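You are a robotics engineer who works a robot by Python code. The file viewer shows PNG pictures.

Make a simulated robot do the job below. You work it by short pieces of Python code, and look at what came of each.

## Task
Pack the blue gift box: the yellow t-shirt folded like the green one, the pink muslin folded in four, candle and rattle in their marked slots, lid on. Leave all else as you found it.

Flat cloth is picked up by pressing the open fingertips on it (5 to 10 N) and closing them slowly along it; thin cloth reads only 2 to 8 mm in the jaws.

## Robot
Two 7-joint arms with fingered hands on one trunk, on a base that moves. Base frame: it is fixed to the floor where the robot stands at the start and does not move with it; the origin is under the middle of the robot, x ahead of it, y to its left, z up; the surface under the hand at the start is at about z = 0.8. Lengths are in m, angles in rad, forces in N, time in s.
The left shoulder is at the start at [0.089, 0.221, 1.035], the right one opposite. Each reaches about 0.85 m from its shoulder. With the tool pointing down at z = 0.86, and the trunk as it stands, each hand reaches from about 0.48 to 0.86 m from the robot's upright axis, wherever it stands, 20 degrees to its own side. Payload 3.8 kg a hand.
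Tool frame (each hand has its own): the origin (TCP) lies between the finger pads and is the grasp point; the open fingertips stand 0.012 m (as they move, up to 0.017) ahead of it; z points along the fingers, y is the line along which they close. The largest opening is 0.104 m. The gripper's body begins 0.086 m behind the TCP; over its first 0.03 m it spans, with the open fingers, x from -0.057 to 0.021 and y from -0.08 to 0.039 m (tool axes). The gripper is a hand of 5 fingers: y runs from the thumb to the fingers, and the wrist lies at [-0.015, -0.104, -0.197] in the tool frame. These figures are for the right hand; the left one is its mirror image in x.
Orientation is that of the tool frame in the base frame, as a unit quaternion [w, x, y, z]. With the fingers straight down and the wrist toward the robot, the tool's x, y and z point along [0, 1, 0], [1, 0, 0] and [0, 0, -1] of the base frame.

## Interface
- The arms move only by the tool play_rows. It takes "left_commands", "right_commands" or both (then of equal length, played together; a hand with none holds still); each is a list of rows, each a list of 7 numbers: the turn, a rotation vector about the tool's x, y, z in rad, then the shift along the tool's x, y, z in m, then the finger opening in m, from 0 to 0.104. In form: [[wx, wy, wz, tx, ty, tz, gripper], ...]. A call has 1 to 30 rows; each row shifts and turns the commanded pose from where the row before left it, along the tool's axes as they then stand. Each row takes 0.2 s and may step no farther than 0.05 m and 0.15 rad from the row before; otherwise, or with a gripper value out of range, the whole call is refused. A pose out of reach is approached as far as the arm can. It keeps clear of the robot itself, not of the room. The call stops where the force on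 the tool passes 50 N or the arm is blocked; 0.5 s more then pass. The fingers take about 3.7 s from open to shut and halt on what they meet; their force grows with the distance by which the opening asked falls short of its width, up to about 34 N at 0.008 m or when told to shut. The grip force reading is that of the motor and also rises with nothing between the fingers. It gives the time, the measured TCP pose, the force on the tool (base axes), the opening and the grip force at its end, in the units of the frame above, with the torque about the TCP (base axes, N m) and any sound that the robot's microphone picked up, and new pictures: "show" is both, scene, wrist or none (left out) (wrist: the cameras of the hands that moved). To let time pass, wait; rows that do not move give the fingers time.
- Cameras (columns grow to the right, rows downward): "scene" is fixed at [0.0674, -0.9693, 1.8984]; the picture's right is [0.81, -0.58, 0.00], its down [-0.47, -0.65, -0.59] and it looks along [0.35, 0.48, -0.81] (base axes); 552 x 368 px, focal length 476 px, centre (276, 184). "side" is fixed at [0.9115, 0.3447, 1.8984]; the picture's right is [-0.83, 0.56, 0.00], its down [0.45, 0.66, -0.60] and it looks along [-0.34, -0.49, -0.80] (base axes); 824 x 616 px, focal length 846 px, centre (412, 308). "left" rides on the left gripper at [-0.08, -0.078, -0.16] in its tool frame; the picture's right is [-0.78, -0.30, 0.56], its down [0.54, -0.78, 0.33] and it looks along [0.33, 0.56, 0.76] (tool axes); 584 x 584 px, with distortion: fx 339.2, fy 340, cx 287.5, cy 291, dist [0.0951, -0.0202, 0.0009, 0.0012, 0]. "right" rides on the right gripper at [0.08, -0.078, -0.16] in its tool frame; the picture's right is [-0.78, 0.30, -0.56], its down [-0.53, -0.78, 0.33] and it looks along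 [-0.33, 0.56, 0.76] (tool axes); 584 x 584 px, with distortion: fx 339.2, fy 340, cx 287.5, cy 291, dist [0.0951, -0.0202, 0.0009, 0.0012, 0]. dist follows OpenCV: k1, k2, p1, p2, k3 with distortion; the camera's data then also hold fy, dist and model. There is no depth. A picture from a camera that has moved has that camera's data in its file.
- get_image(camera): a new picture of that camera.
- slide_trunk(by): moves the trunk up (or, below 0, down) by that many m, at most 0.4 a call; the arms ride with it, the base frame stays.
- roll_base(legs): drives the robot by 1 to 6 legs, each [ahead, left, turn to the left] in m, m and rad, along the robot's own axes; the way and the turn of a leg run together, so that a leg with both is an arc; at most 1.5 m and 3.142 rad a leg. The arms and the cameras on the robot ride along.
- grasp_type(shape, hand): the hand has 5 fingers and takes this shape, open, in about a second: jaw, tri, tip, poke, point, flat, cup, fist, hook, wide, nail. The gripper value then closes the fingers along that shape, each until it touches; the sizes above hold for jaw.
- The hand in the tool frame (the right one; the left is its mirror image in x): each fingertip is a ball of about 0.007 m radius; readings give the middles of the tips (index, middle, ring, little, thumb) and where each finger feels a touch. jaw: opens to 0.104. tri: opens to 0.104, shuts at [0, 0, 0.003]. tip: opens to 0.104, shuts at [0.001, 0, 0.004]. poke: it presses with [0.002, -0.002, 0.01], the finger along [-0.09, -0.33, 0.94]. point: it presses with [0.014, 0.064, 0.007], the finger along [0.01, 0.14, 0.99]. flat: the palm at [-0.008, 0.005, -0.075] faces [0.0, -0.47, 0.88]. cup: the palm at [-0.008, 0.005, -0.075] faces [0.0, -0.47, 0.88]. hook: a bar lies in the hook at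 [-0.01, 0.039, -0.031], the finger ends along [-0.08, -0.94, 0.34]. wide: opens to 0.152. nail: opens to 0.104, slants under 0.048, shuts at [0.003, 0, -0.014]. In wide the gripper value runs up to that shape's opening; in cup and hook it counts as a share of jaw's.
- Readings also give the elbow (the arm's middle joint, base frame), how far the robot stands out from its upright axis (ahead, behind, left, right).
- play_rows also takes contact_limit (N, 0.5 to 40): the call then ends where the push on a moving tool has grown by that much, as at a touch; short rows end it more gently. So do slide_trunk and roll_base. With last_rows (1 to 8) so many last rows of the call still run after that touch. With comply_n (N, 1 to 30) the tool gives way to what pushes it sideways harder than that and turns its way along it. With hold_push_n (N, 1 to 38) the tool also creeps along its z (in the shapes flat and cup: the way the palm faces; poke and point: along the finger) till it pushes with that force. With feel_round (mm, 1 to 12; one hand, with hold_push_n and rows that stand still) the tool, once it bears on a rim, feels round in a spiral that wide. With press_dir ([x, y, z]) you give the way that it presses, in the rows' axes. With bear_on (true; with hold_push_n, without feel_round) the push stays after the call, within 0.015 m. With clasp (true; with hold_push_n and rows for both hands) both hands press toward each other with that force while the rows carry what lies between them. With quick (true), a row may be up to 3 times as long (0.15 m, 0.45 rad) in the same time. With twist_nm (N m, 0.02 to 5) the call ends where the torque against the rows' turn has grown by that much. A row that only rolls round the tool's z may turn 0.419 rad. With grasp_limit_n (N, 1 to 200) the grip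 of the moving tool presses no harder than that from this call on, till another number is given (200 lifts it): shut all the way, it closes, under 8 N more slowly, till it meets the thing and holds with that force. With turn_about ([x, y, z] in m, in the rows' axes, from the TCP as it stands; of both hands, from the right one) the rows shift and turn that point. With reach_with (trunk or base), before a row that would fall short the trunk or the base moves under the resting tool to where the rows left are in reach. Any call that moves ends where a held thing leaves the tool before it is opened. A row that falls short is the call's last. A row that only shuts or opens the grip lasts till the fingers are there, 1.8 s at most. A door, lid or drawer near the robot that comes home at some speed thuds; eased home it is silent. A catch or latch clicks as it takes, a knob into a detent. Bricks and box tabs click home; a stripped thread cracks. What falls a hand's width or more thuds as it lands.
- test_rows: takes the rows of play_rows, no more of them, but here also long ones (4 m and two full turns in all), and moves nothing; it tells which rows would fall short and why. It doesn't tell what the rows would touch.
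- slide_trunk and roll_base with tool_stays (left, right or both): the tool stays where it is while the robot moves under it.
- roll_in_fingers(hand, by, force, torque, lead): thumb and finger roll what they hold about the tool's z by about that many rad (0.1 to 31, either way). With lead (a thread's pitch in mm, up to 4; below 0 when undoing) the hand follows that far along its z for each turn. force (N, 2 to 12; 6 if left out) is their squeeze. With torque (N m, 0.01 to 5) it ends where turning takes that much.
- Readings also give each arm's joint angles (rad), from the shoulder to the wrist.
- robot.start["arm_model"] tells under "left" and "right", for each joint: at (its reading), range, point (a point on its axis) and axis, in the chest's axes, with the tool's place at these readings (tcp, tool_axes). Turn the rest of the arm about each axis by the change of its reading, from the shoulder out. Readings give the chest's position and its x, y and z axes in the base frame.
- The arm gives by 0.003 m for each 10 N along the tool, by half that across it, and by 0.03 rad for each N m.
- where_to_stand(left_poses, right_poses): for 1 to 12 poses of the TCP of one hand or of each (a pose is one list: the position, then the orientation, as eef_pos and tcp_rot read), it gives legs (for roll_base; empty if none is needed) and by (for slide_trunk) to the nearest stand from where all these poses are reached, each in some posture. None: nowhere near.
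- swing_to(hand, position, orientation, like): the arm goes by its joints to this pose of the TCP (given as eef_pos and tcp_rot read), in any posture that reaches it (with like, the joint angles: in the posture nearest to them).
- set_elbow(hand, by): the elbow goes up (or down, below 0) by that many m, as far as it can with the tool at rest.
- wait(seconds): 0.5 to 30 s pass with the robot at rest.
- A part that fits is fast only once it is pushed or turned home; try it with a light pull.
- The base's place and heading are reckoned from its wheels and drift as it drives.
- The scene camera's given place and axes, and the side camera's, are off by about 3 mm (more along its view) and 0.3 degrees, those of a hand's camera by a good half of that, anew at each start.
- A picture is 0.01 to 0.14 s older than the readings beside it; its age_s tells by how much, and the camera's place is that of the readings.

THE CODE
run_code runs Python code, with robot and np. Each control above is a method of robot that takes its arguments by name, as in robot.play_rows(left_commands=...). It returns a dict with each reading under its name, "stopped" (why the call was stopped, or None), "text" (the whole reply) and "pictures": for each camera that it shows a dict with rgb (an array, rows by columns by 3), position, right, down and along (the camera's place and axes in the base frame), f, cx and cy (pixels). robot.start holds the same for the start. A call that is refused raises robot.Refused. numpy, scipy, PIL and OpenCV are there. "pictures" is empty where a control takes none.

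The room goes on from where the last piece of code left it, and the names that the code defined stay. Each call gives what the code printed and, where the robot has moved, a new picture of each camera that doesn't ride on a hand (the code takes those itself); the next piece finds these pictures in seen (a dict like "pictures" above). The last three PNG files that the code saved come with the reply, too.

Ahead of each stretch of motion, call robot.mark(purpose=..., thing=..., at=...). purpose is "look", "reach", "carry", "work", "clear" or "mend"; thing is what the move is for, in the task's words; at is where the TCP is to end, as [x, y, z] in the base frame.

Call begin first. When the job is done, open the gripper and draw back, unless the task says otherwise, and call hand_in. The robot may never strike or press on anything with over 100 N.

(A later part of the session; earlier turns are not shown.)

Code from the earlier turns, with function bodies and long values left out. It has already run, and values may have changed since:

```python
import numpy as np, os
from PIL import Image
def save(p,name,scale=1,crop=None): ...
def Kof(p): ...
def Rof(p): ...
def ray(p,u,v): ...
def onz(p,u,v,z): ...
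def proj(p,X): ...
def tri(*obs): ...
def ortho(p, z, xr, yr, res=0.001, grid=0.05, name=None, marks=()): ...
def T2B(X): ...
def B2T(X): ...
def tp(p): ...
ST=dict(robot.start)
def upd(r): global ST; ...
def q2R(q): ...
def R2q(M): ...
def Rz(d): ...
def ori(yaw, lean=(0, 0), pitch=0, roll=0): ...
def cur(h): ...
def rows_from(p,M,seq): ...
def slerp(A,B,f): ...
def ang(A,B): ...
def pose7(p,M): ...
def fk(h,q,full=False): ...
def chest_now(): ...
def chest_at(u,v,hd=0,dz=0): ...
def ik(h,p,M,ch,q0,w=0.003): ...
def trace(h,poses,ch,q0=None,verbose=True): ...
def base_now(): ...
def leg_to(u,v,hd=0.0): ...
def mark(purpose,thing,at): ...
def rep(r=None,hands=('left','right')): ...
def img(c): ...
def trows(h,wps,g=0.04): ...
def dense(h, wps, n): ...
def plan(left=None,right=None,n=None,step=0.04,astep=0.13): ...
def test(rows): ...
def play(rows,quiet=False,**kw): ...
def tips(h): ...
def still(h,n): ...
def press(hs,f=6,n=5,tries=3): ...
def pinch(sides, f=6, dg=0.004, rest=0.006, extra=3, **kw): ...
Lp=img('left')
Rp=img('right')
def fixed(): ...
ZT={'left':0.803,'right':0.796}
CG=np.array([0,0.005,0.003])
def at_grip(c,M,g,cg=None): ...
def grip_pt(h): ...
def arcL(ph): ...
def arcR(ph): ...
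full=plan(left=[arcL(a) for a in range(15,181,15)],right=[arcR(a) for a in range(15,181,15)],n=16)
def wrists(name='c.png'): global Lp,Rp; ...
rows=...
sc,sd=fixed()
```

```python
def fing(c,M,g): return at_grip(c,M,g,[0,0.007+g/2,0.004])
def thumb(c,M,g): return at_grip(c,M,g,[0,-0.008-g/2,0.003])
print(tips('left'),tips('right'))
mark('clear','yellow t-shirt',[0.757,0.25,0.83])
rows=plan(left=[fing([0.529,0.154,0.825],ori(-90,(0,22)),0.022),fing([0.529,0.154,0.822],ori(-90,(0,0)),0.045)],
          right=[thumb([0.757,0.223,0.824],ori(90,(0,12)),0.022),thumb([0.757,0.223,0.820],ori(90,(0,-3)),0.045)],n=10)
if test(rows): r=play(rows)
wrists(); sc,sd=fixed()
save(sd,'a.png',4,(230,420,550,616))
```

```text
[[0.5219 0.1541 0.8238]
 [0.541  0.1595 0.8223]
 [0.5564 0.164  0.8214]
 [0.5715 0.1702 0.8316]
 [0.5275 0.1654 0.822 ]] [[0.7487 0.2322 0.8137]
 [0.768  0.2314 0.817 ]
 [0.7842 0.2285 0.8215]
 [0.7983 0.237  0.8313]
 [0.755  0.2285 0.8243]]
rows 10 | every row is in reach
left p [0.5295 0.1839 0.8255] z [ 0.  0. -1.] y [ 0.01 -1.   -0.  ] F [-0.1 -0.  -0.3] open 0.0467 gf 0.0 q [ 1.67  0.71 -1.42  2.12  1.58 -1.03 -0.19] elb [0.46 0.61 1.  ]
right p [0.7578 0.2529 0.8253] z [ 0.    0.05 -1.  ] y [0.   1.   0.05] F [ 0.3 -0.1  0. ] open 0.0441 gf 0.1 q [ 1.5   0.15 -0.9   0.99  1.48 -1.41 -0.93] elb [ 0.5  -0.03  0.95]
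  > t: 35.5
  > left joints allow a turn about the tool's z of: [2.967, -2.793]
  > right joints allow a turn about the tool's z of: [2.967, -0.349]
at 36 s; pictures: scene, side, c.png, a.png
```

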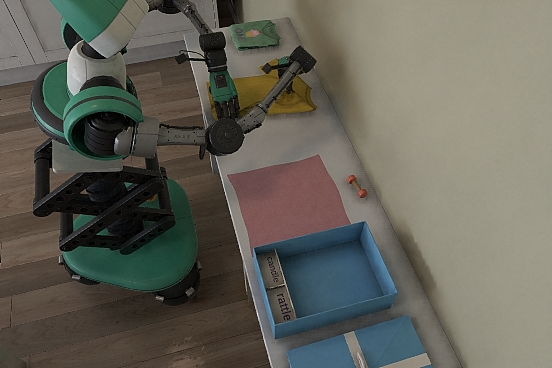

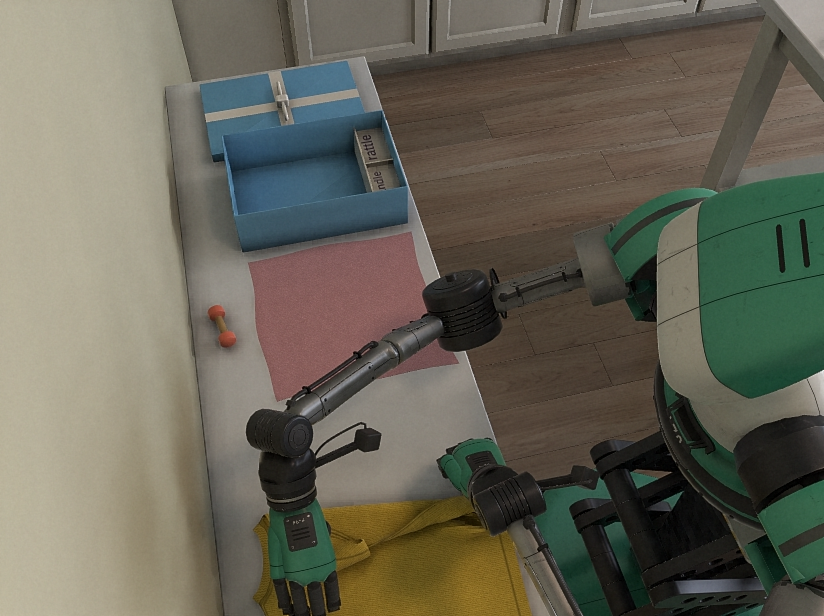

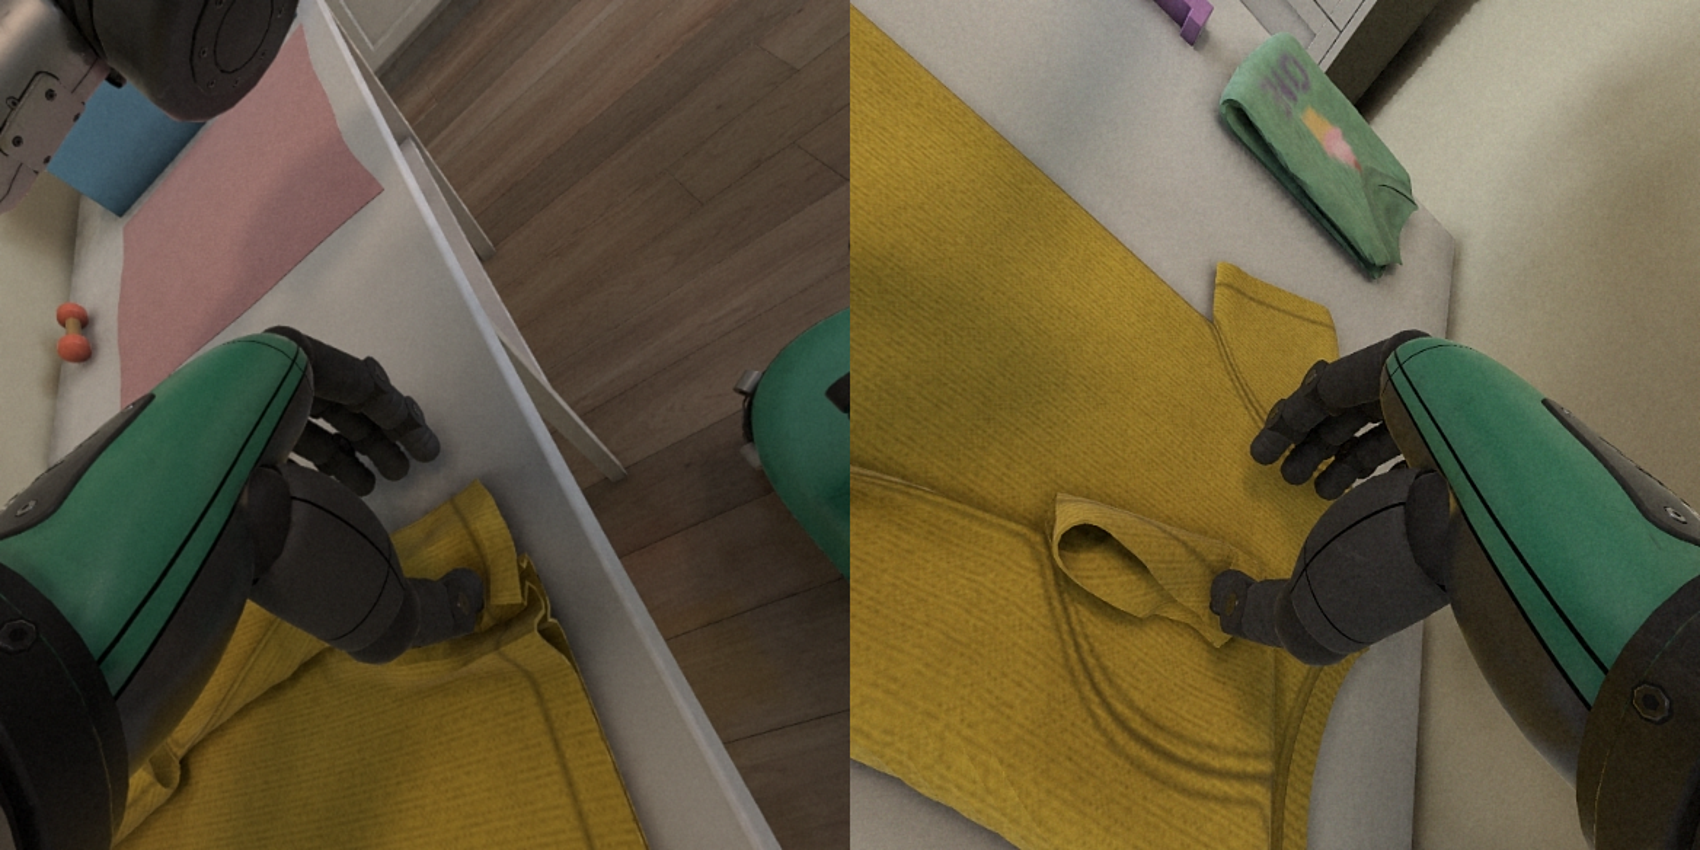

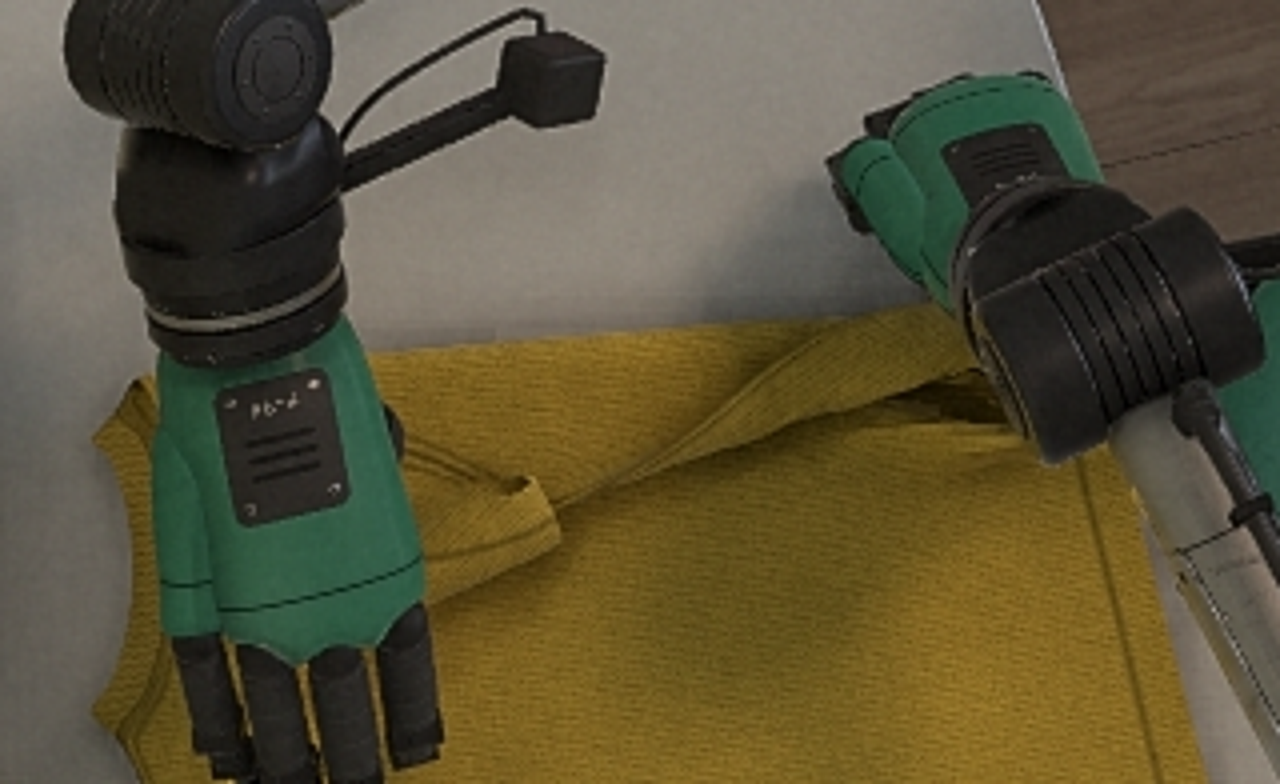

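```python
a=ortho(Lp,0.806,(0.46,0.72),(0.10,0.36),0.0003,grid=0.02,marks=tips('left'))
b=ortho(Rp,0.802,(0.58,0.88),(0.10,0.46),0.0004,grid=0.02,marks=tips('right'))
Image.fromarray(a).save('a.png');Image.fromarray(b).save('b.png')
Image.fromarray(np.hstack([ortho(sc,0.802,(0.44,0.9),(0.05,0.5),0.0006),ortho(sd,0.802,(0.44,0.9),(0.05,0.45),0.0006)])).save('c.png')
```

```text
at 36 s; pictures: a.png, b.png, c.png
```

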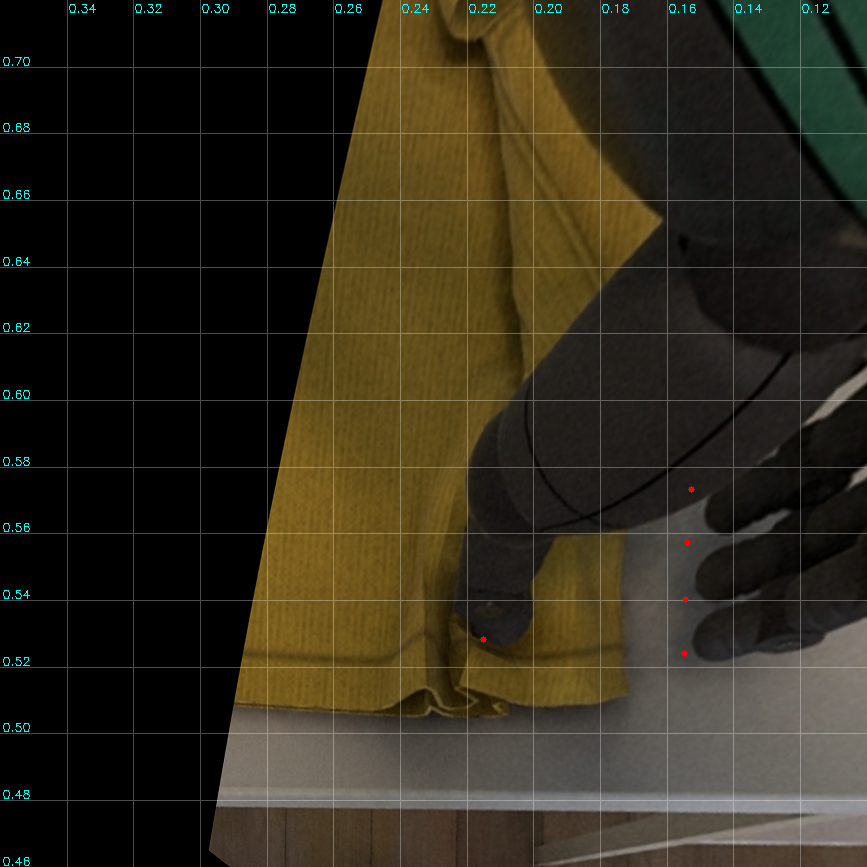

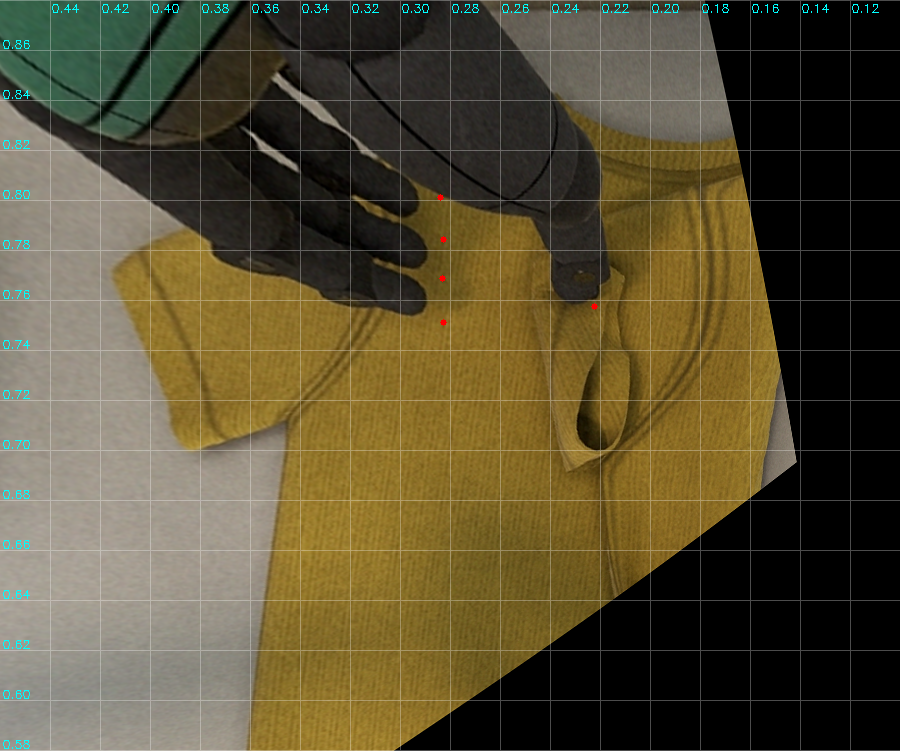

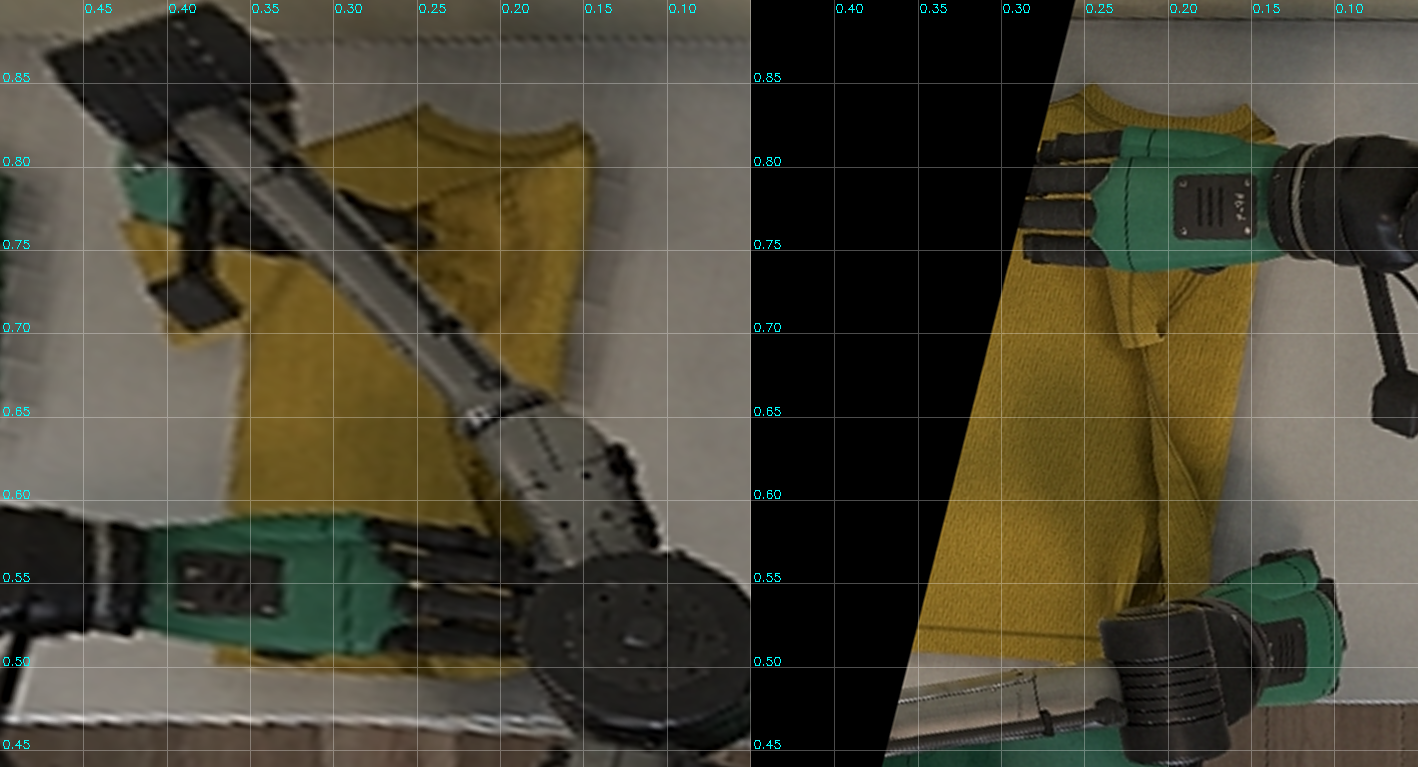

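```python
save(Lp,'a.png',6,(250,300,430,480)); save(Rp,'b.png',6,(120,310,330,480)); print(r['text'])
```

```text
t: 35.5
left_eef_pos: [0.5604, -0.0093, 0.8255]
left_tcp_rot: [-0.001, 0.985, -0.171, 0.002]
left_ft_force: [-0.1, 0.0, -0.3]
left_ft_torque: [-0.02, 0.01, 0.01]
left_opening: 0.0467
left_gripper_force: 0.0
left_shape: jaw
left_fingertips: [[-0.0055, 0.0289, 0.0036], [0.0107, 0.0294, 0.0045], [0.0276, 0.03, 0.0004], [0.0436, 0.0314, -0.0118], [-0.001, -0.0313, 0.0034]]
left_joint angles: [1.672, 0.712, -1.424, 2.117, 1.578, -1.03, -0.19]
left_elbow: [0.638, 0.411, 0.9959]
right_eef_pos: [0.7986, -0.0229, 0.8253]
right_tcp_rot: [0.005, 0.175, 0.984, 0.027]
right_ft_force: [0.2, -0.2, 0.0]
right_ft_torque: [0.03, 0.02, 0.01]
right_opening: 0.0441
right_gripper_force: 0.1
right_shape: jaw
right_fingertips: [[0.0067, 0.0295, 0.004], [-0.0109, 0.0303, 0.0039], [-0.0264, 0.0298, -0.0006], [-0.0432, 0.0317, -0.0123], [0.0003, -0.0306, 0.0028]]
right_joint angles: [1.496, 0.154, -0.902, 0.988, 1.482, -1.408, -0.927]
right_elbow: [0.4561, -0.1959, 0.9501]
left joints allow a turn about the tool's z of: [2.967, -2.793]
right joints allow a turn about the tool's z of: [2.967, -0.349]
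trunk travel left (down, up): [-0.127, 0.329]
robot x, y, heading: [0.1936, 0.1623, -0.356]
stands out: [0.7, 0.36, 0.45, 0.33]
chest position: [0.2436, 0.143, 1.0458]
chest axes: [[0.8987, -0.3382, -0.2792], [0.3521, 0.936, -0.0001], [0.2613, -0.0982, 0.9602]]
at 36 s; pictures: a.png, b.png
```

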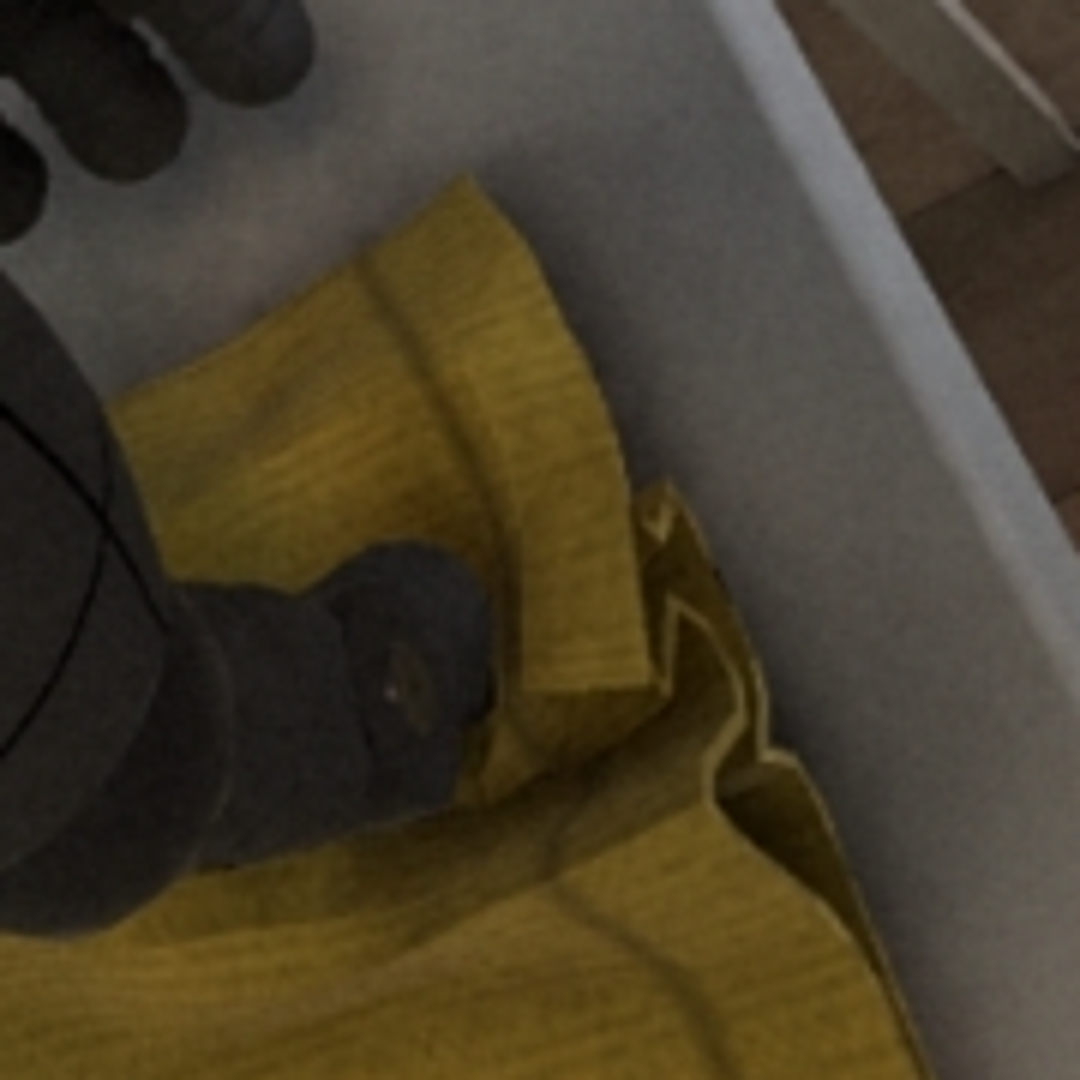

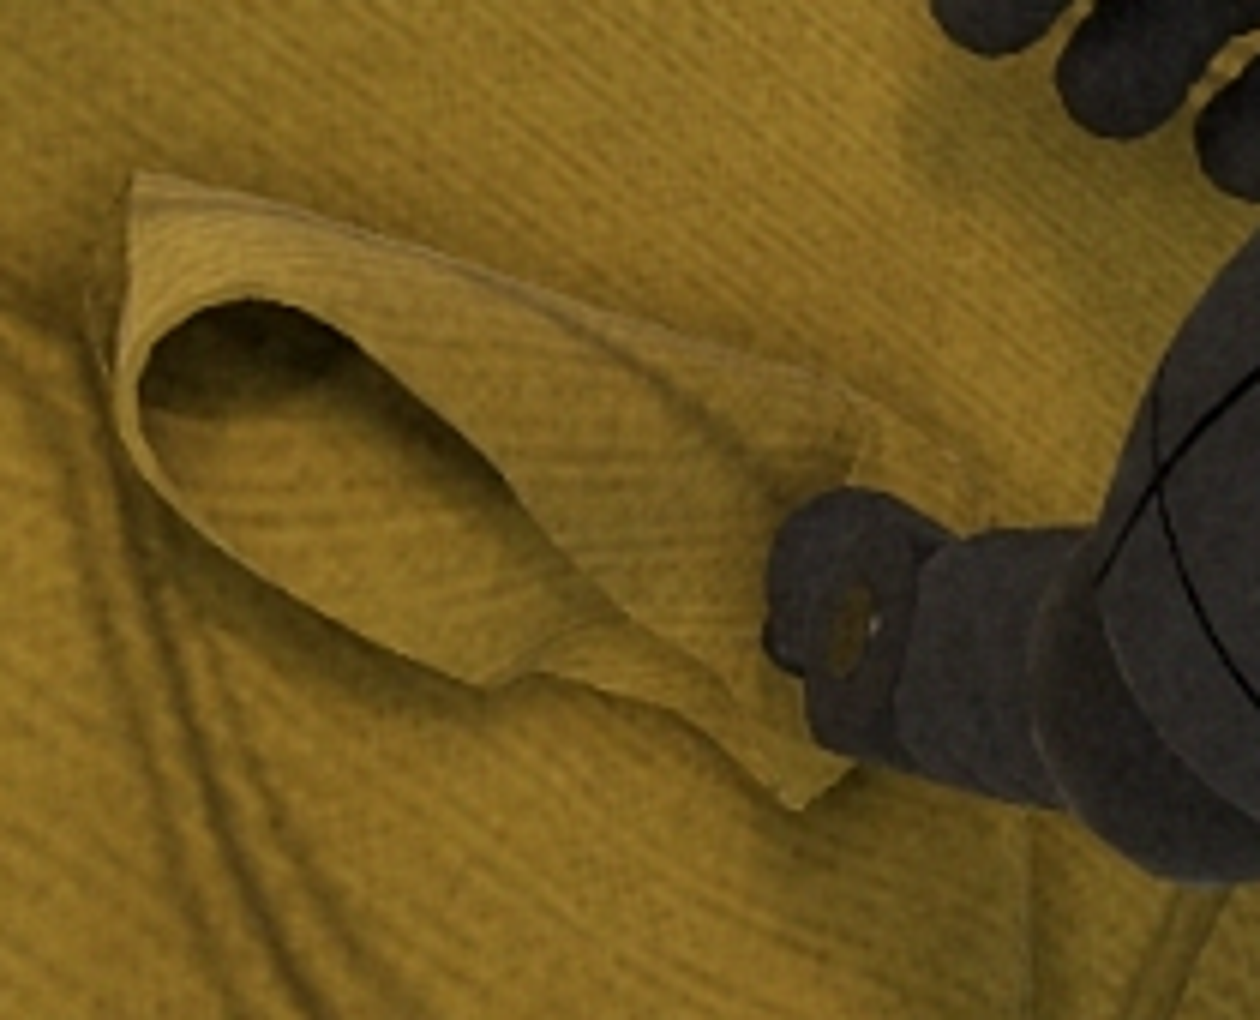

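```python
mark('clear','yellow t-shirt',[0.745,0.20,0.91])
rows=plan(right=[([0.757,0.262,0.86],ori(90),0.044),([0.745,0.20,0.91],ori(85),0.044)],n=7)
if test(rows): r=play(rows)
wrists(); sc,sd=fixed()
save(sd,'a.png',4,(230,420,550,616))
ortho(Rp,0.802,(0.55,0.92),(0.0,0.5),0.0005,name='b.png');
```

```text
rows 7 | every row is in reach
right p [0.7453 0.2008 0.9094] z [ 0.  0. -1.] y [0.08 1.   0.  ] F [-0.  -0.2  0.4] open 0.0452 gf 0.1 q [ 1.59  0.3  -0.87  1.18  1.52 -1.54 -0.73] elb [ 0.5  -0.07  0.98]
  > t: 37.8
  > right joints allow a turn about the tool's z of: [3.142, -0.698]
at 38 s; pictures: scene, side, c.png, a.png, b.png
```

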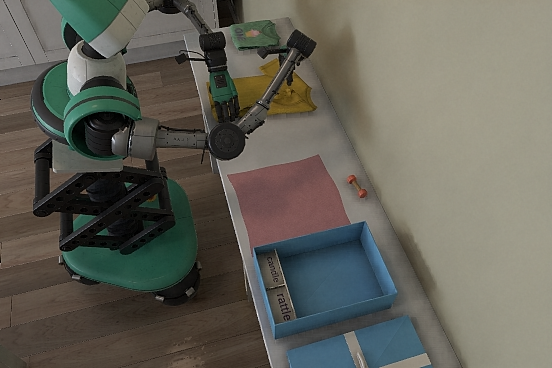

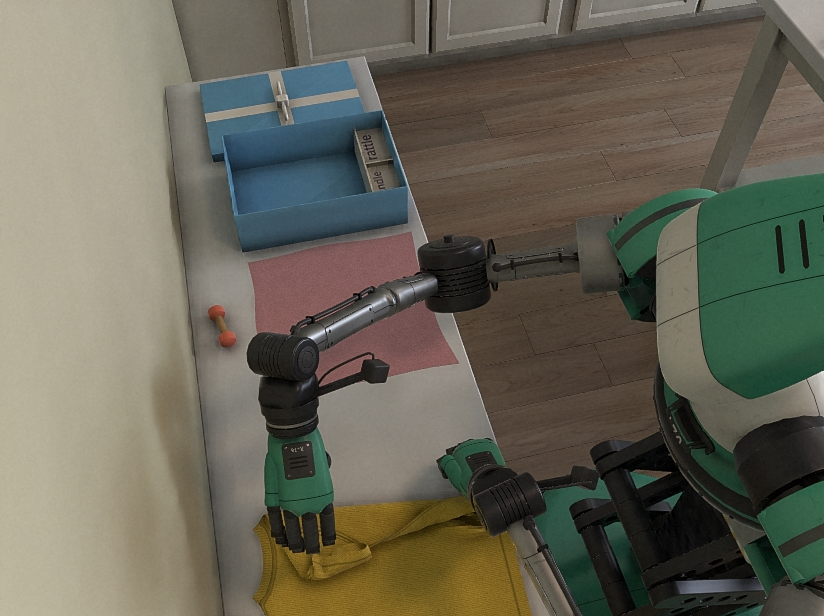

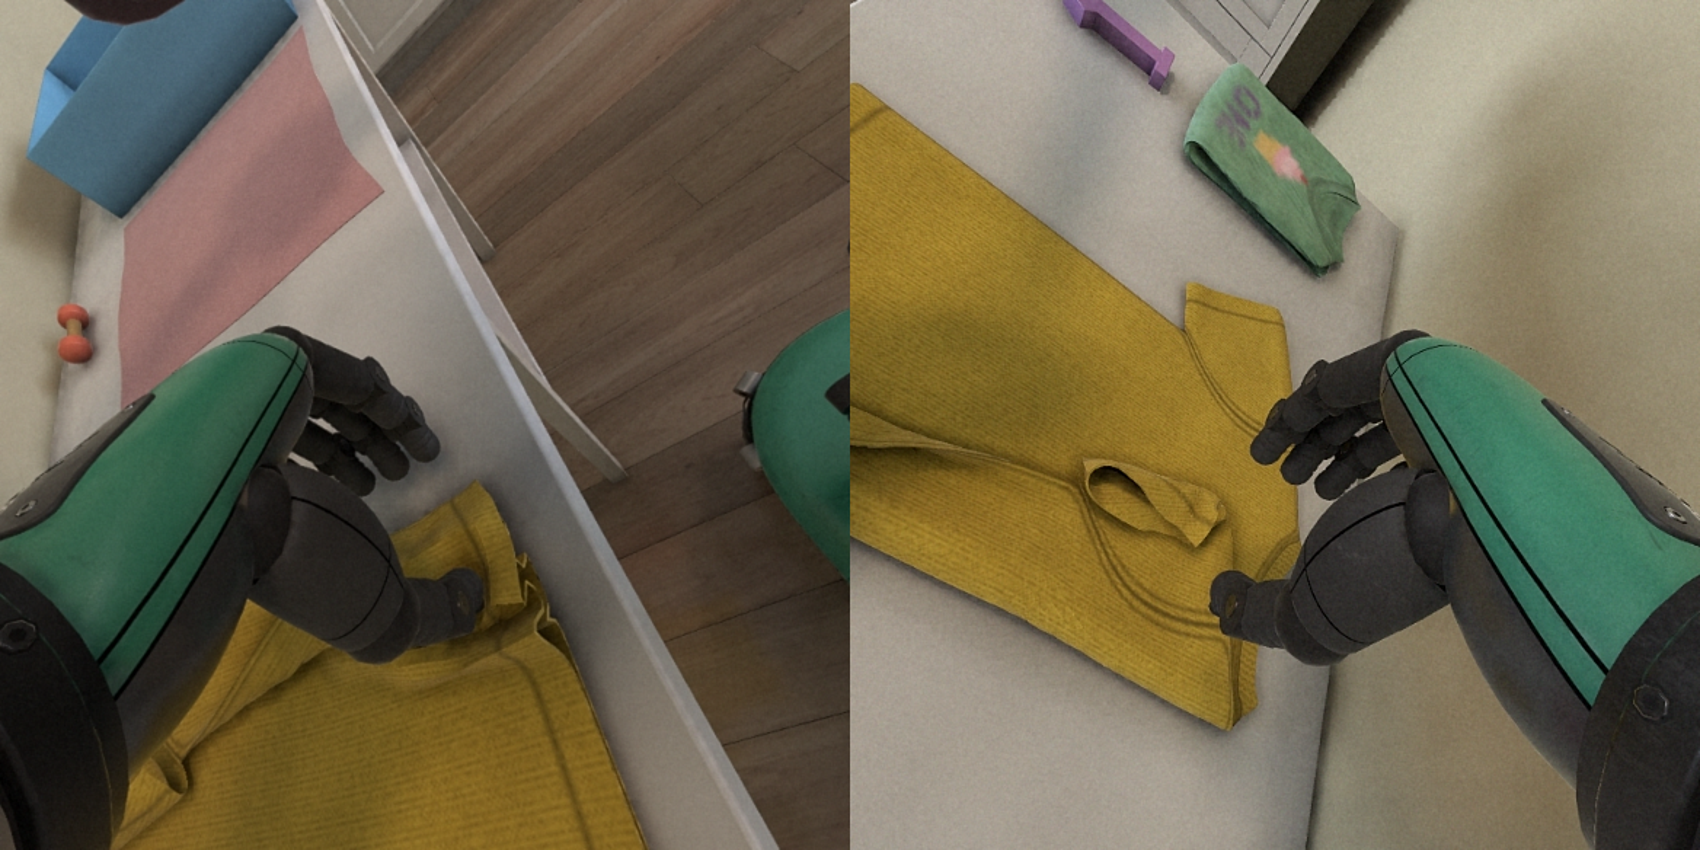

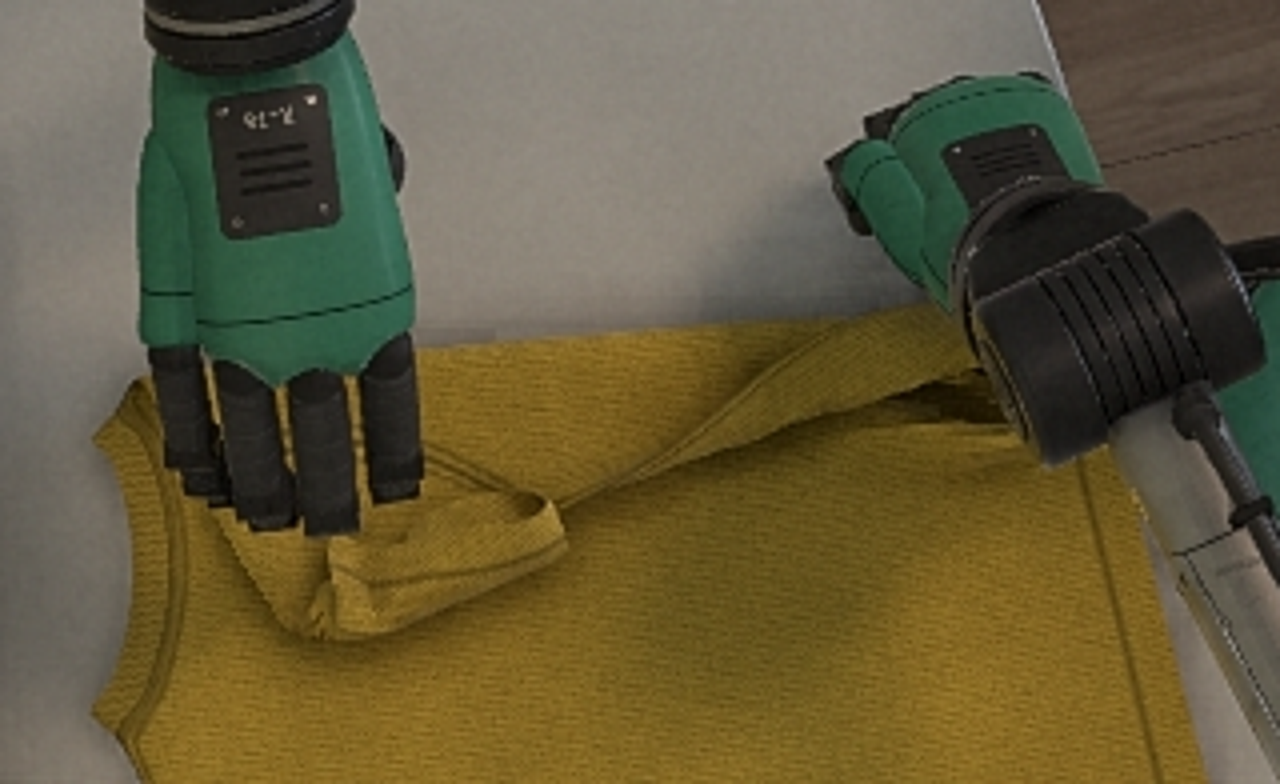

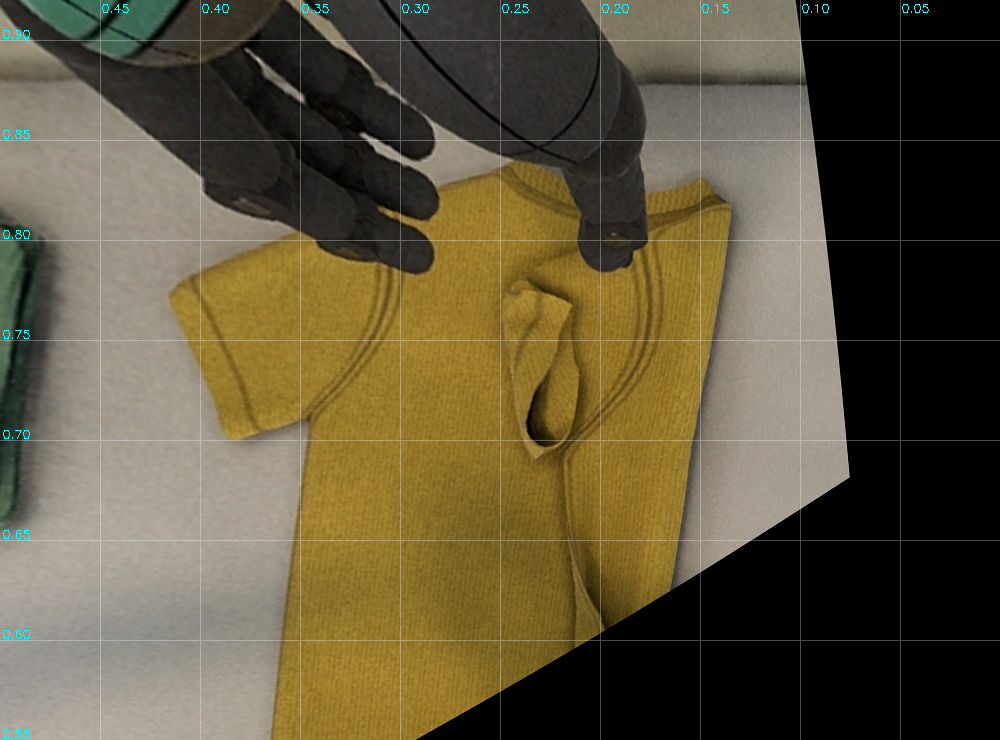

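```python
for z in(0.808,0.815,0.822): print(z,onz(Lp,328.3,329.2,z),onz(Lp,358,414,z))
mark('mend','yellow t-shirt',[0.529,0.19,0.82])
rows=plan(left=[fing([0.529,0.156,0.8125],ori(-90,(0,-12)),0.045),fing([0.529,0.178,0.8120],ori(-90,(0,-22)),0.026)],n=9)
if test(rows): r=play(rows,contact_limit=3)
print(tips('left'))
Lp=img('left'); save(Lp,'a.png',5,(230,270,430,480)); save(img('scene'),'b.png',8,(180,70,290,150))
```

```text
0.808 [0.5104 0.1733 0.808 ] [0.5138 0.2231 0.808 ]
0.815 [0.508  0.1768 0.815 ] [0.5112 0.2246 0.815 ]
0.822 [0.5055 0.1803 0.822 ] [0.5086 0.2261 0.822 ]
rows 9 | every row is in reach
left p [0.5291 0.195  0.8231] z [-0.    0.38 -0.93] y [-0.   -0.93 -0.38] F [-0.1 -0.7 -0.1] open 0.0212 gf 6.7 q [ 1.84  0.47 -1.52  1.97  1.6  -1.35 -0.07] elb [0.49 0.54 1.03]
  > t: 40.3
  > left joints allow a turn about the tool's z of: [2.793, -2.793]
[[0.5239 0.184  0.8171]
 [0.5399 0.1807 0.815 ]
 [0.556  0.1814 0.8171]
 [0.5717 0.1743 0.8282]
 [0.5273 0.1983 0.8264]]
at 41 s; pictures: scene, side, a.png, b.png
```

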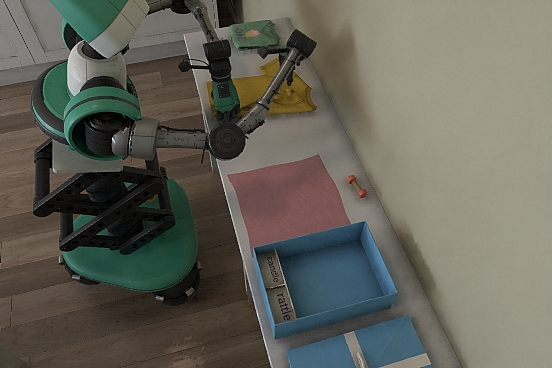

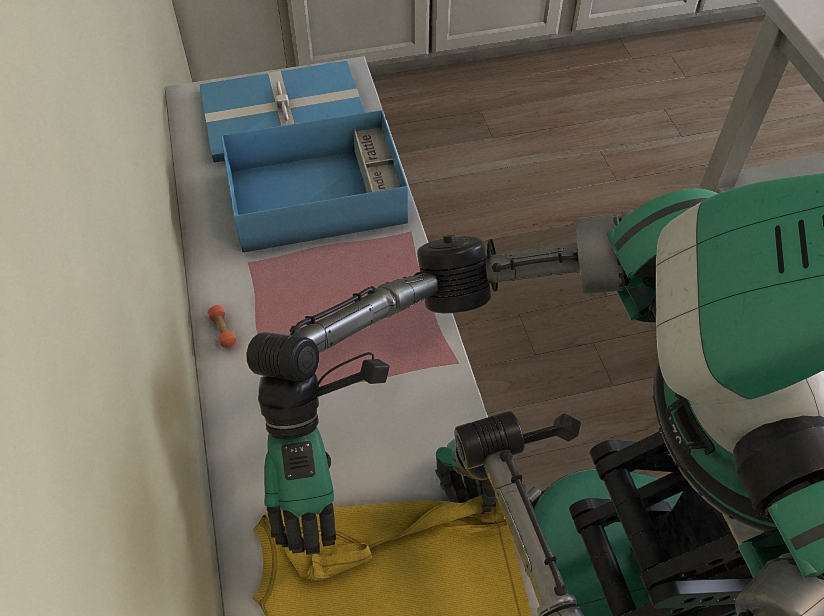

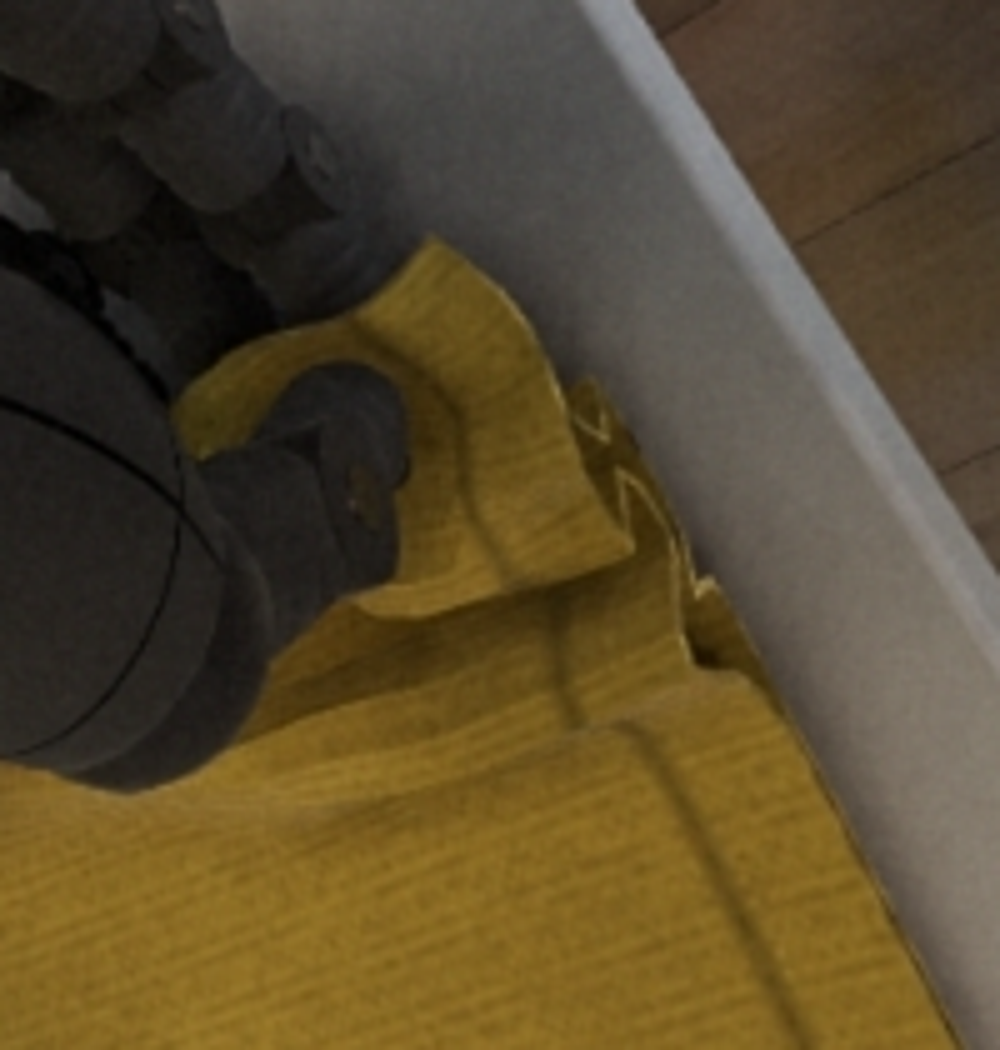

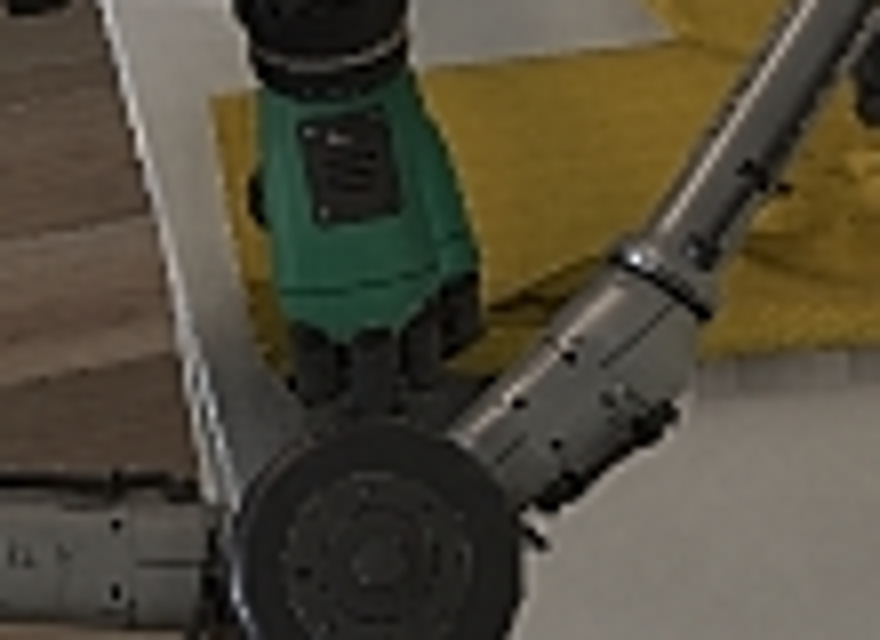

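```python
p,M=cur('left'); print(ST['left_fingertips'])
c0=[0.529,0.190,0.821]
r=play(plan(left=[at_grip(c0,M,0.0)],n=6),grasp_limit_n=12)
print(ST['left_fingertips'])
rows=plan(left=[at_grip([0.532,0.165,0.835],ori(-90,(0,-22)),0.0),at_grip([0.535,0.148,0.856],ori(-90,(0,-15)),0.0)],n=8)
r=play(rows)
wrists(); sc,sd=fixed()
save(sd,'a.png',4,(230,420,550,616))
save(Lp,'b.png',3.5,(150,270,450,584))
```

```text
[[-0.0052, 0.0125, 0.0014], [0.0109, 0.0163, 0.0021], [0.027, 0.0148, 0.0004], [0.0426, 0.0171, -0.0126], [-0.0018, -0.0043, -0.0018]]
left p [0.5289 0.1929 0.8255] z [-0.    0.38 -0.93] y [-0.   -0.93 -0.38] F [-0.1 -0.5 -0.2] open 0.0087 gf 12.6 q [ 1.84  0.47 -1.52  1.97  1.6  -1.36 -0.06] elb [0.5  0.54 1.03]
  > t: 43.4
  > left joints allow a turn about the tool's z of: [2.793, -2.793]
[[-0.0065, 0.0107, 0.0046], [0.0105, 0.0108, 0.0032], [0.0279, 0.0064, 0.0012], [0.0431, 0.0084, -0.0117], [-0.0009, -0.0053, 0.0005]]
left p [0.5351 0.1525 0.8606] z [ 0.    0.25 -0.97] y [ 0.   -0.97 -0.25] F [-0.3 -0.3 -0.2] open 0.0084 gf 12.3 q [ 1.85  0.41 -1.45  1.91  1.63 -1.3  -0.06] elb [0.5  0.53 1.04]
  > t: 45.6
  > left joints allow a turn about the tool's z of: [1.571, -2.793]
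at 46 s; pictures: scene, side, c.png, a.png, b.png
```

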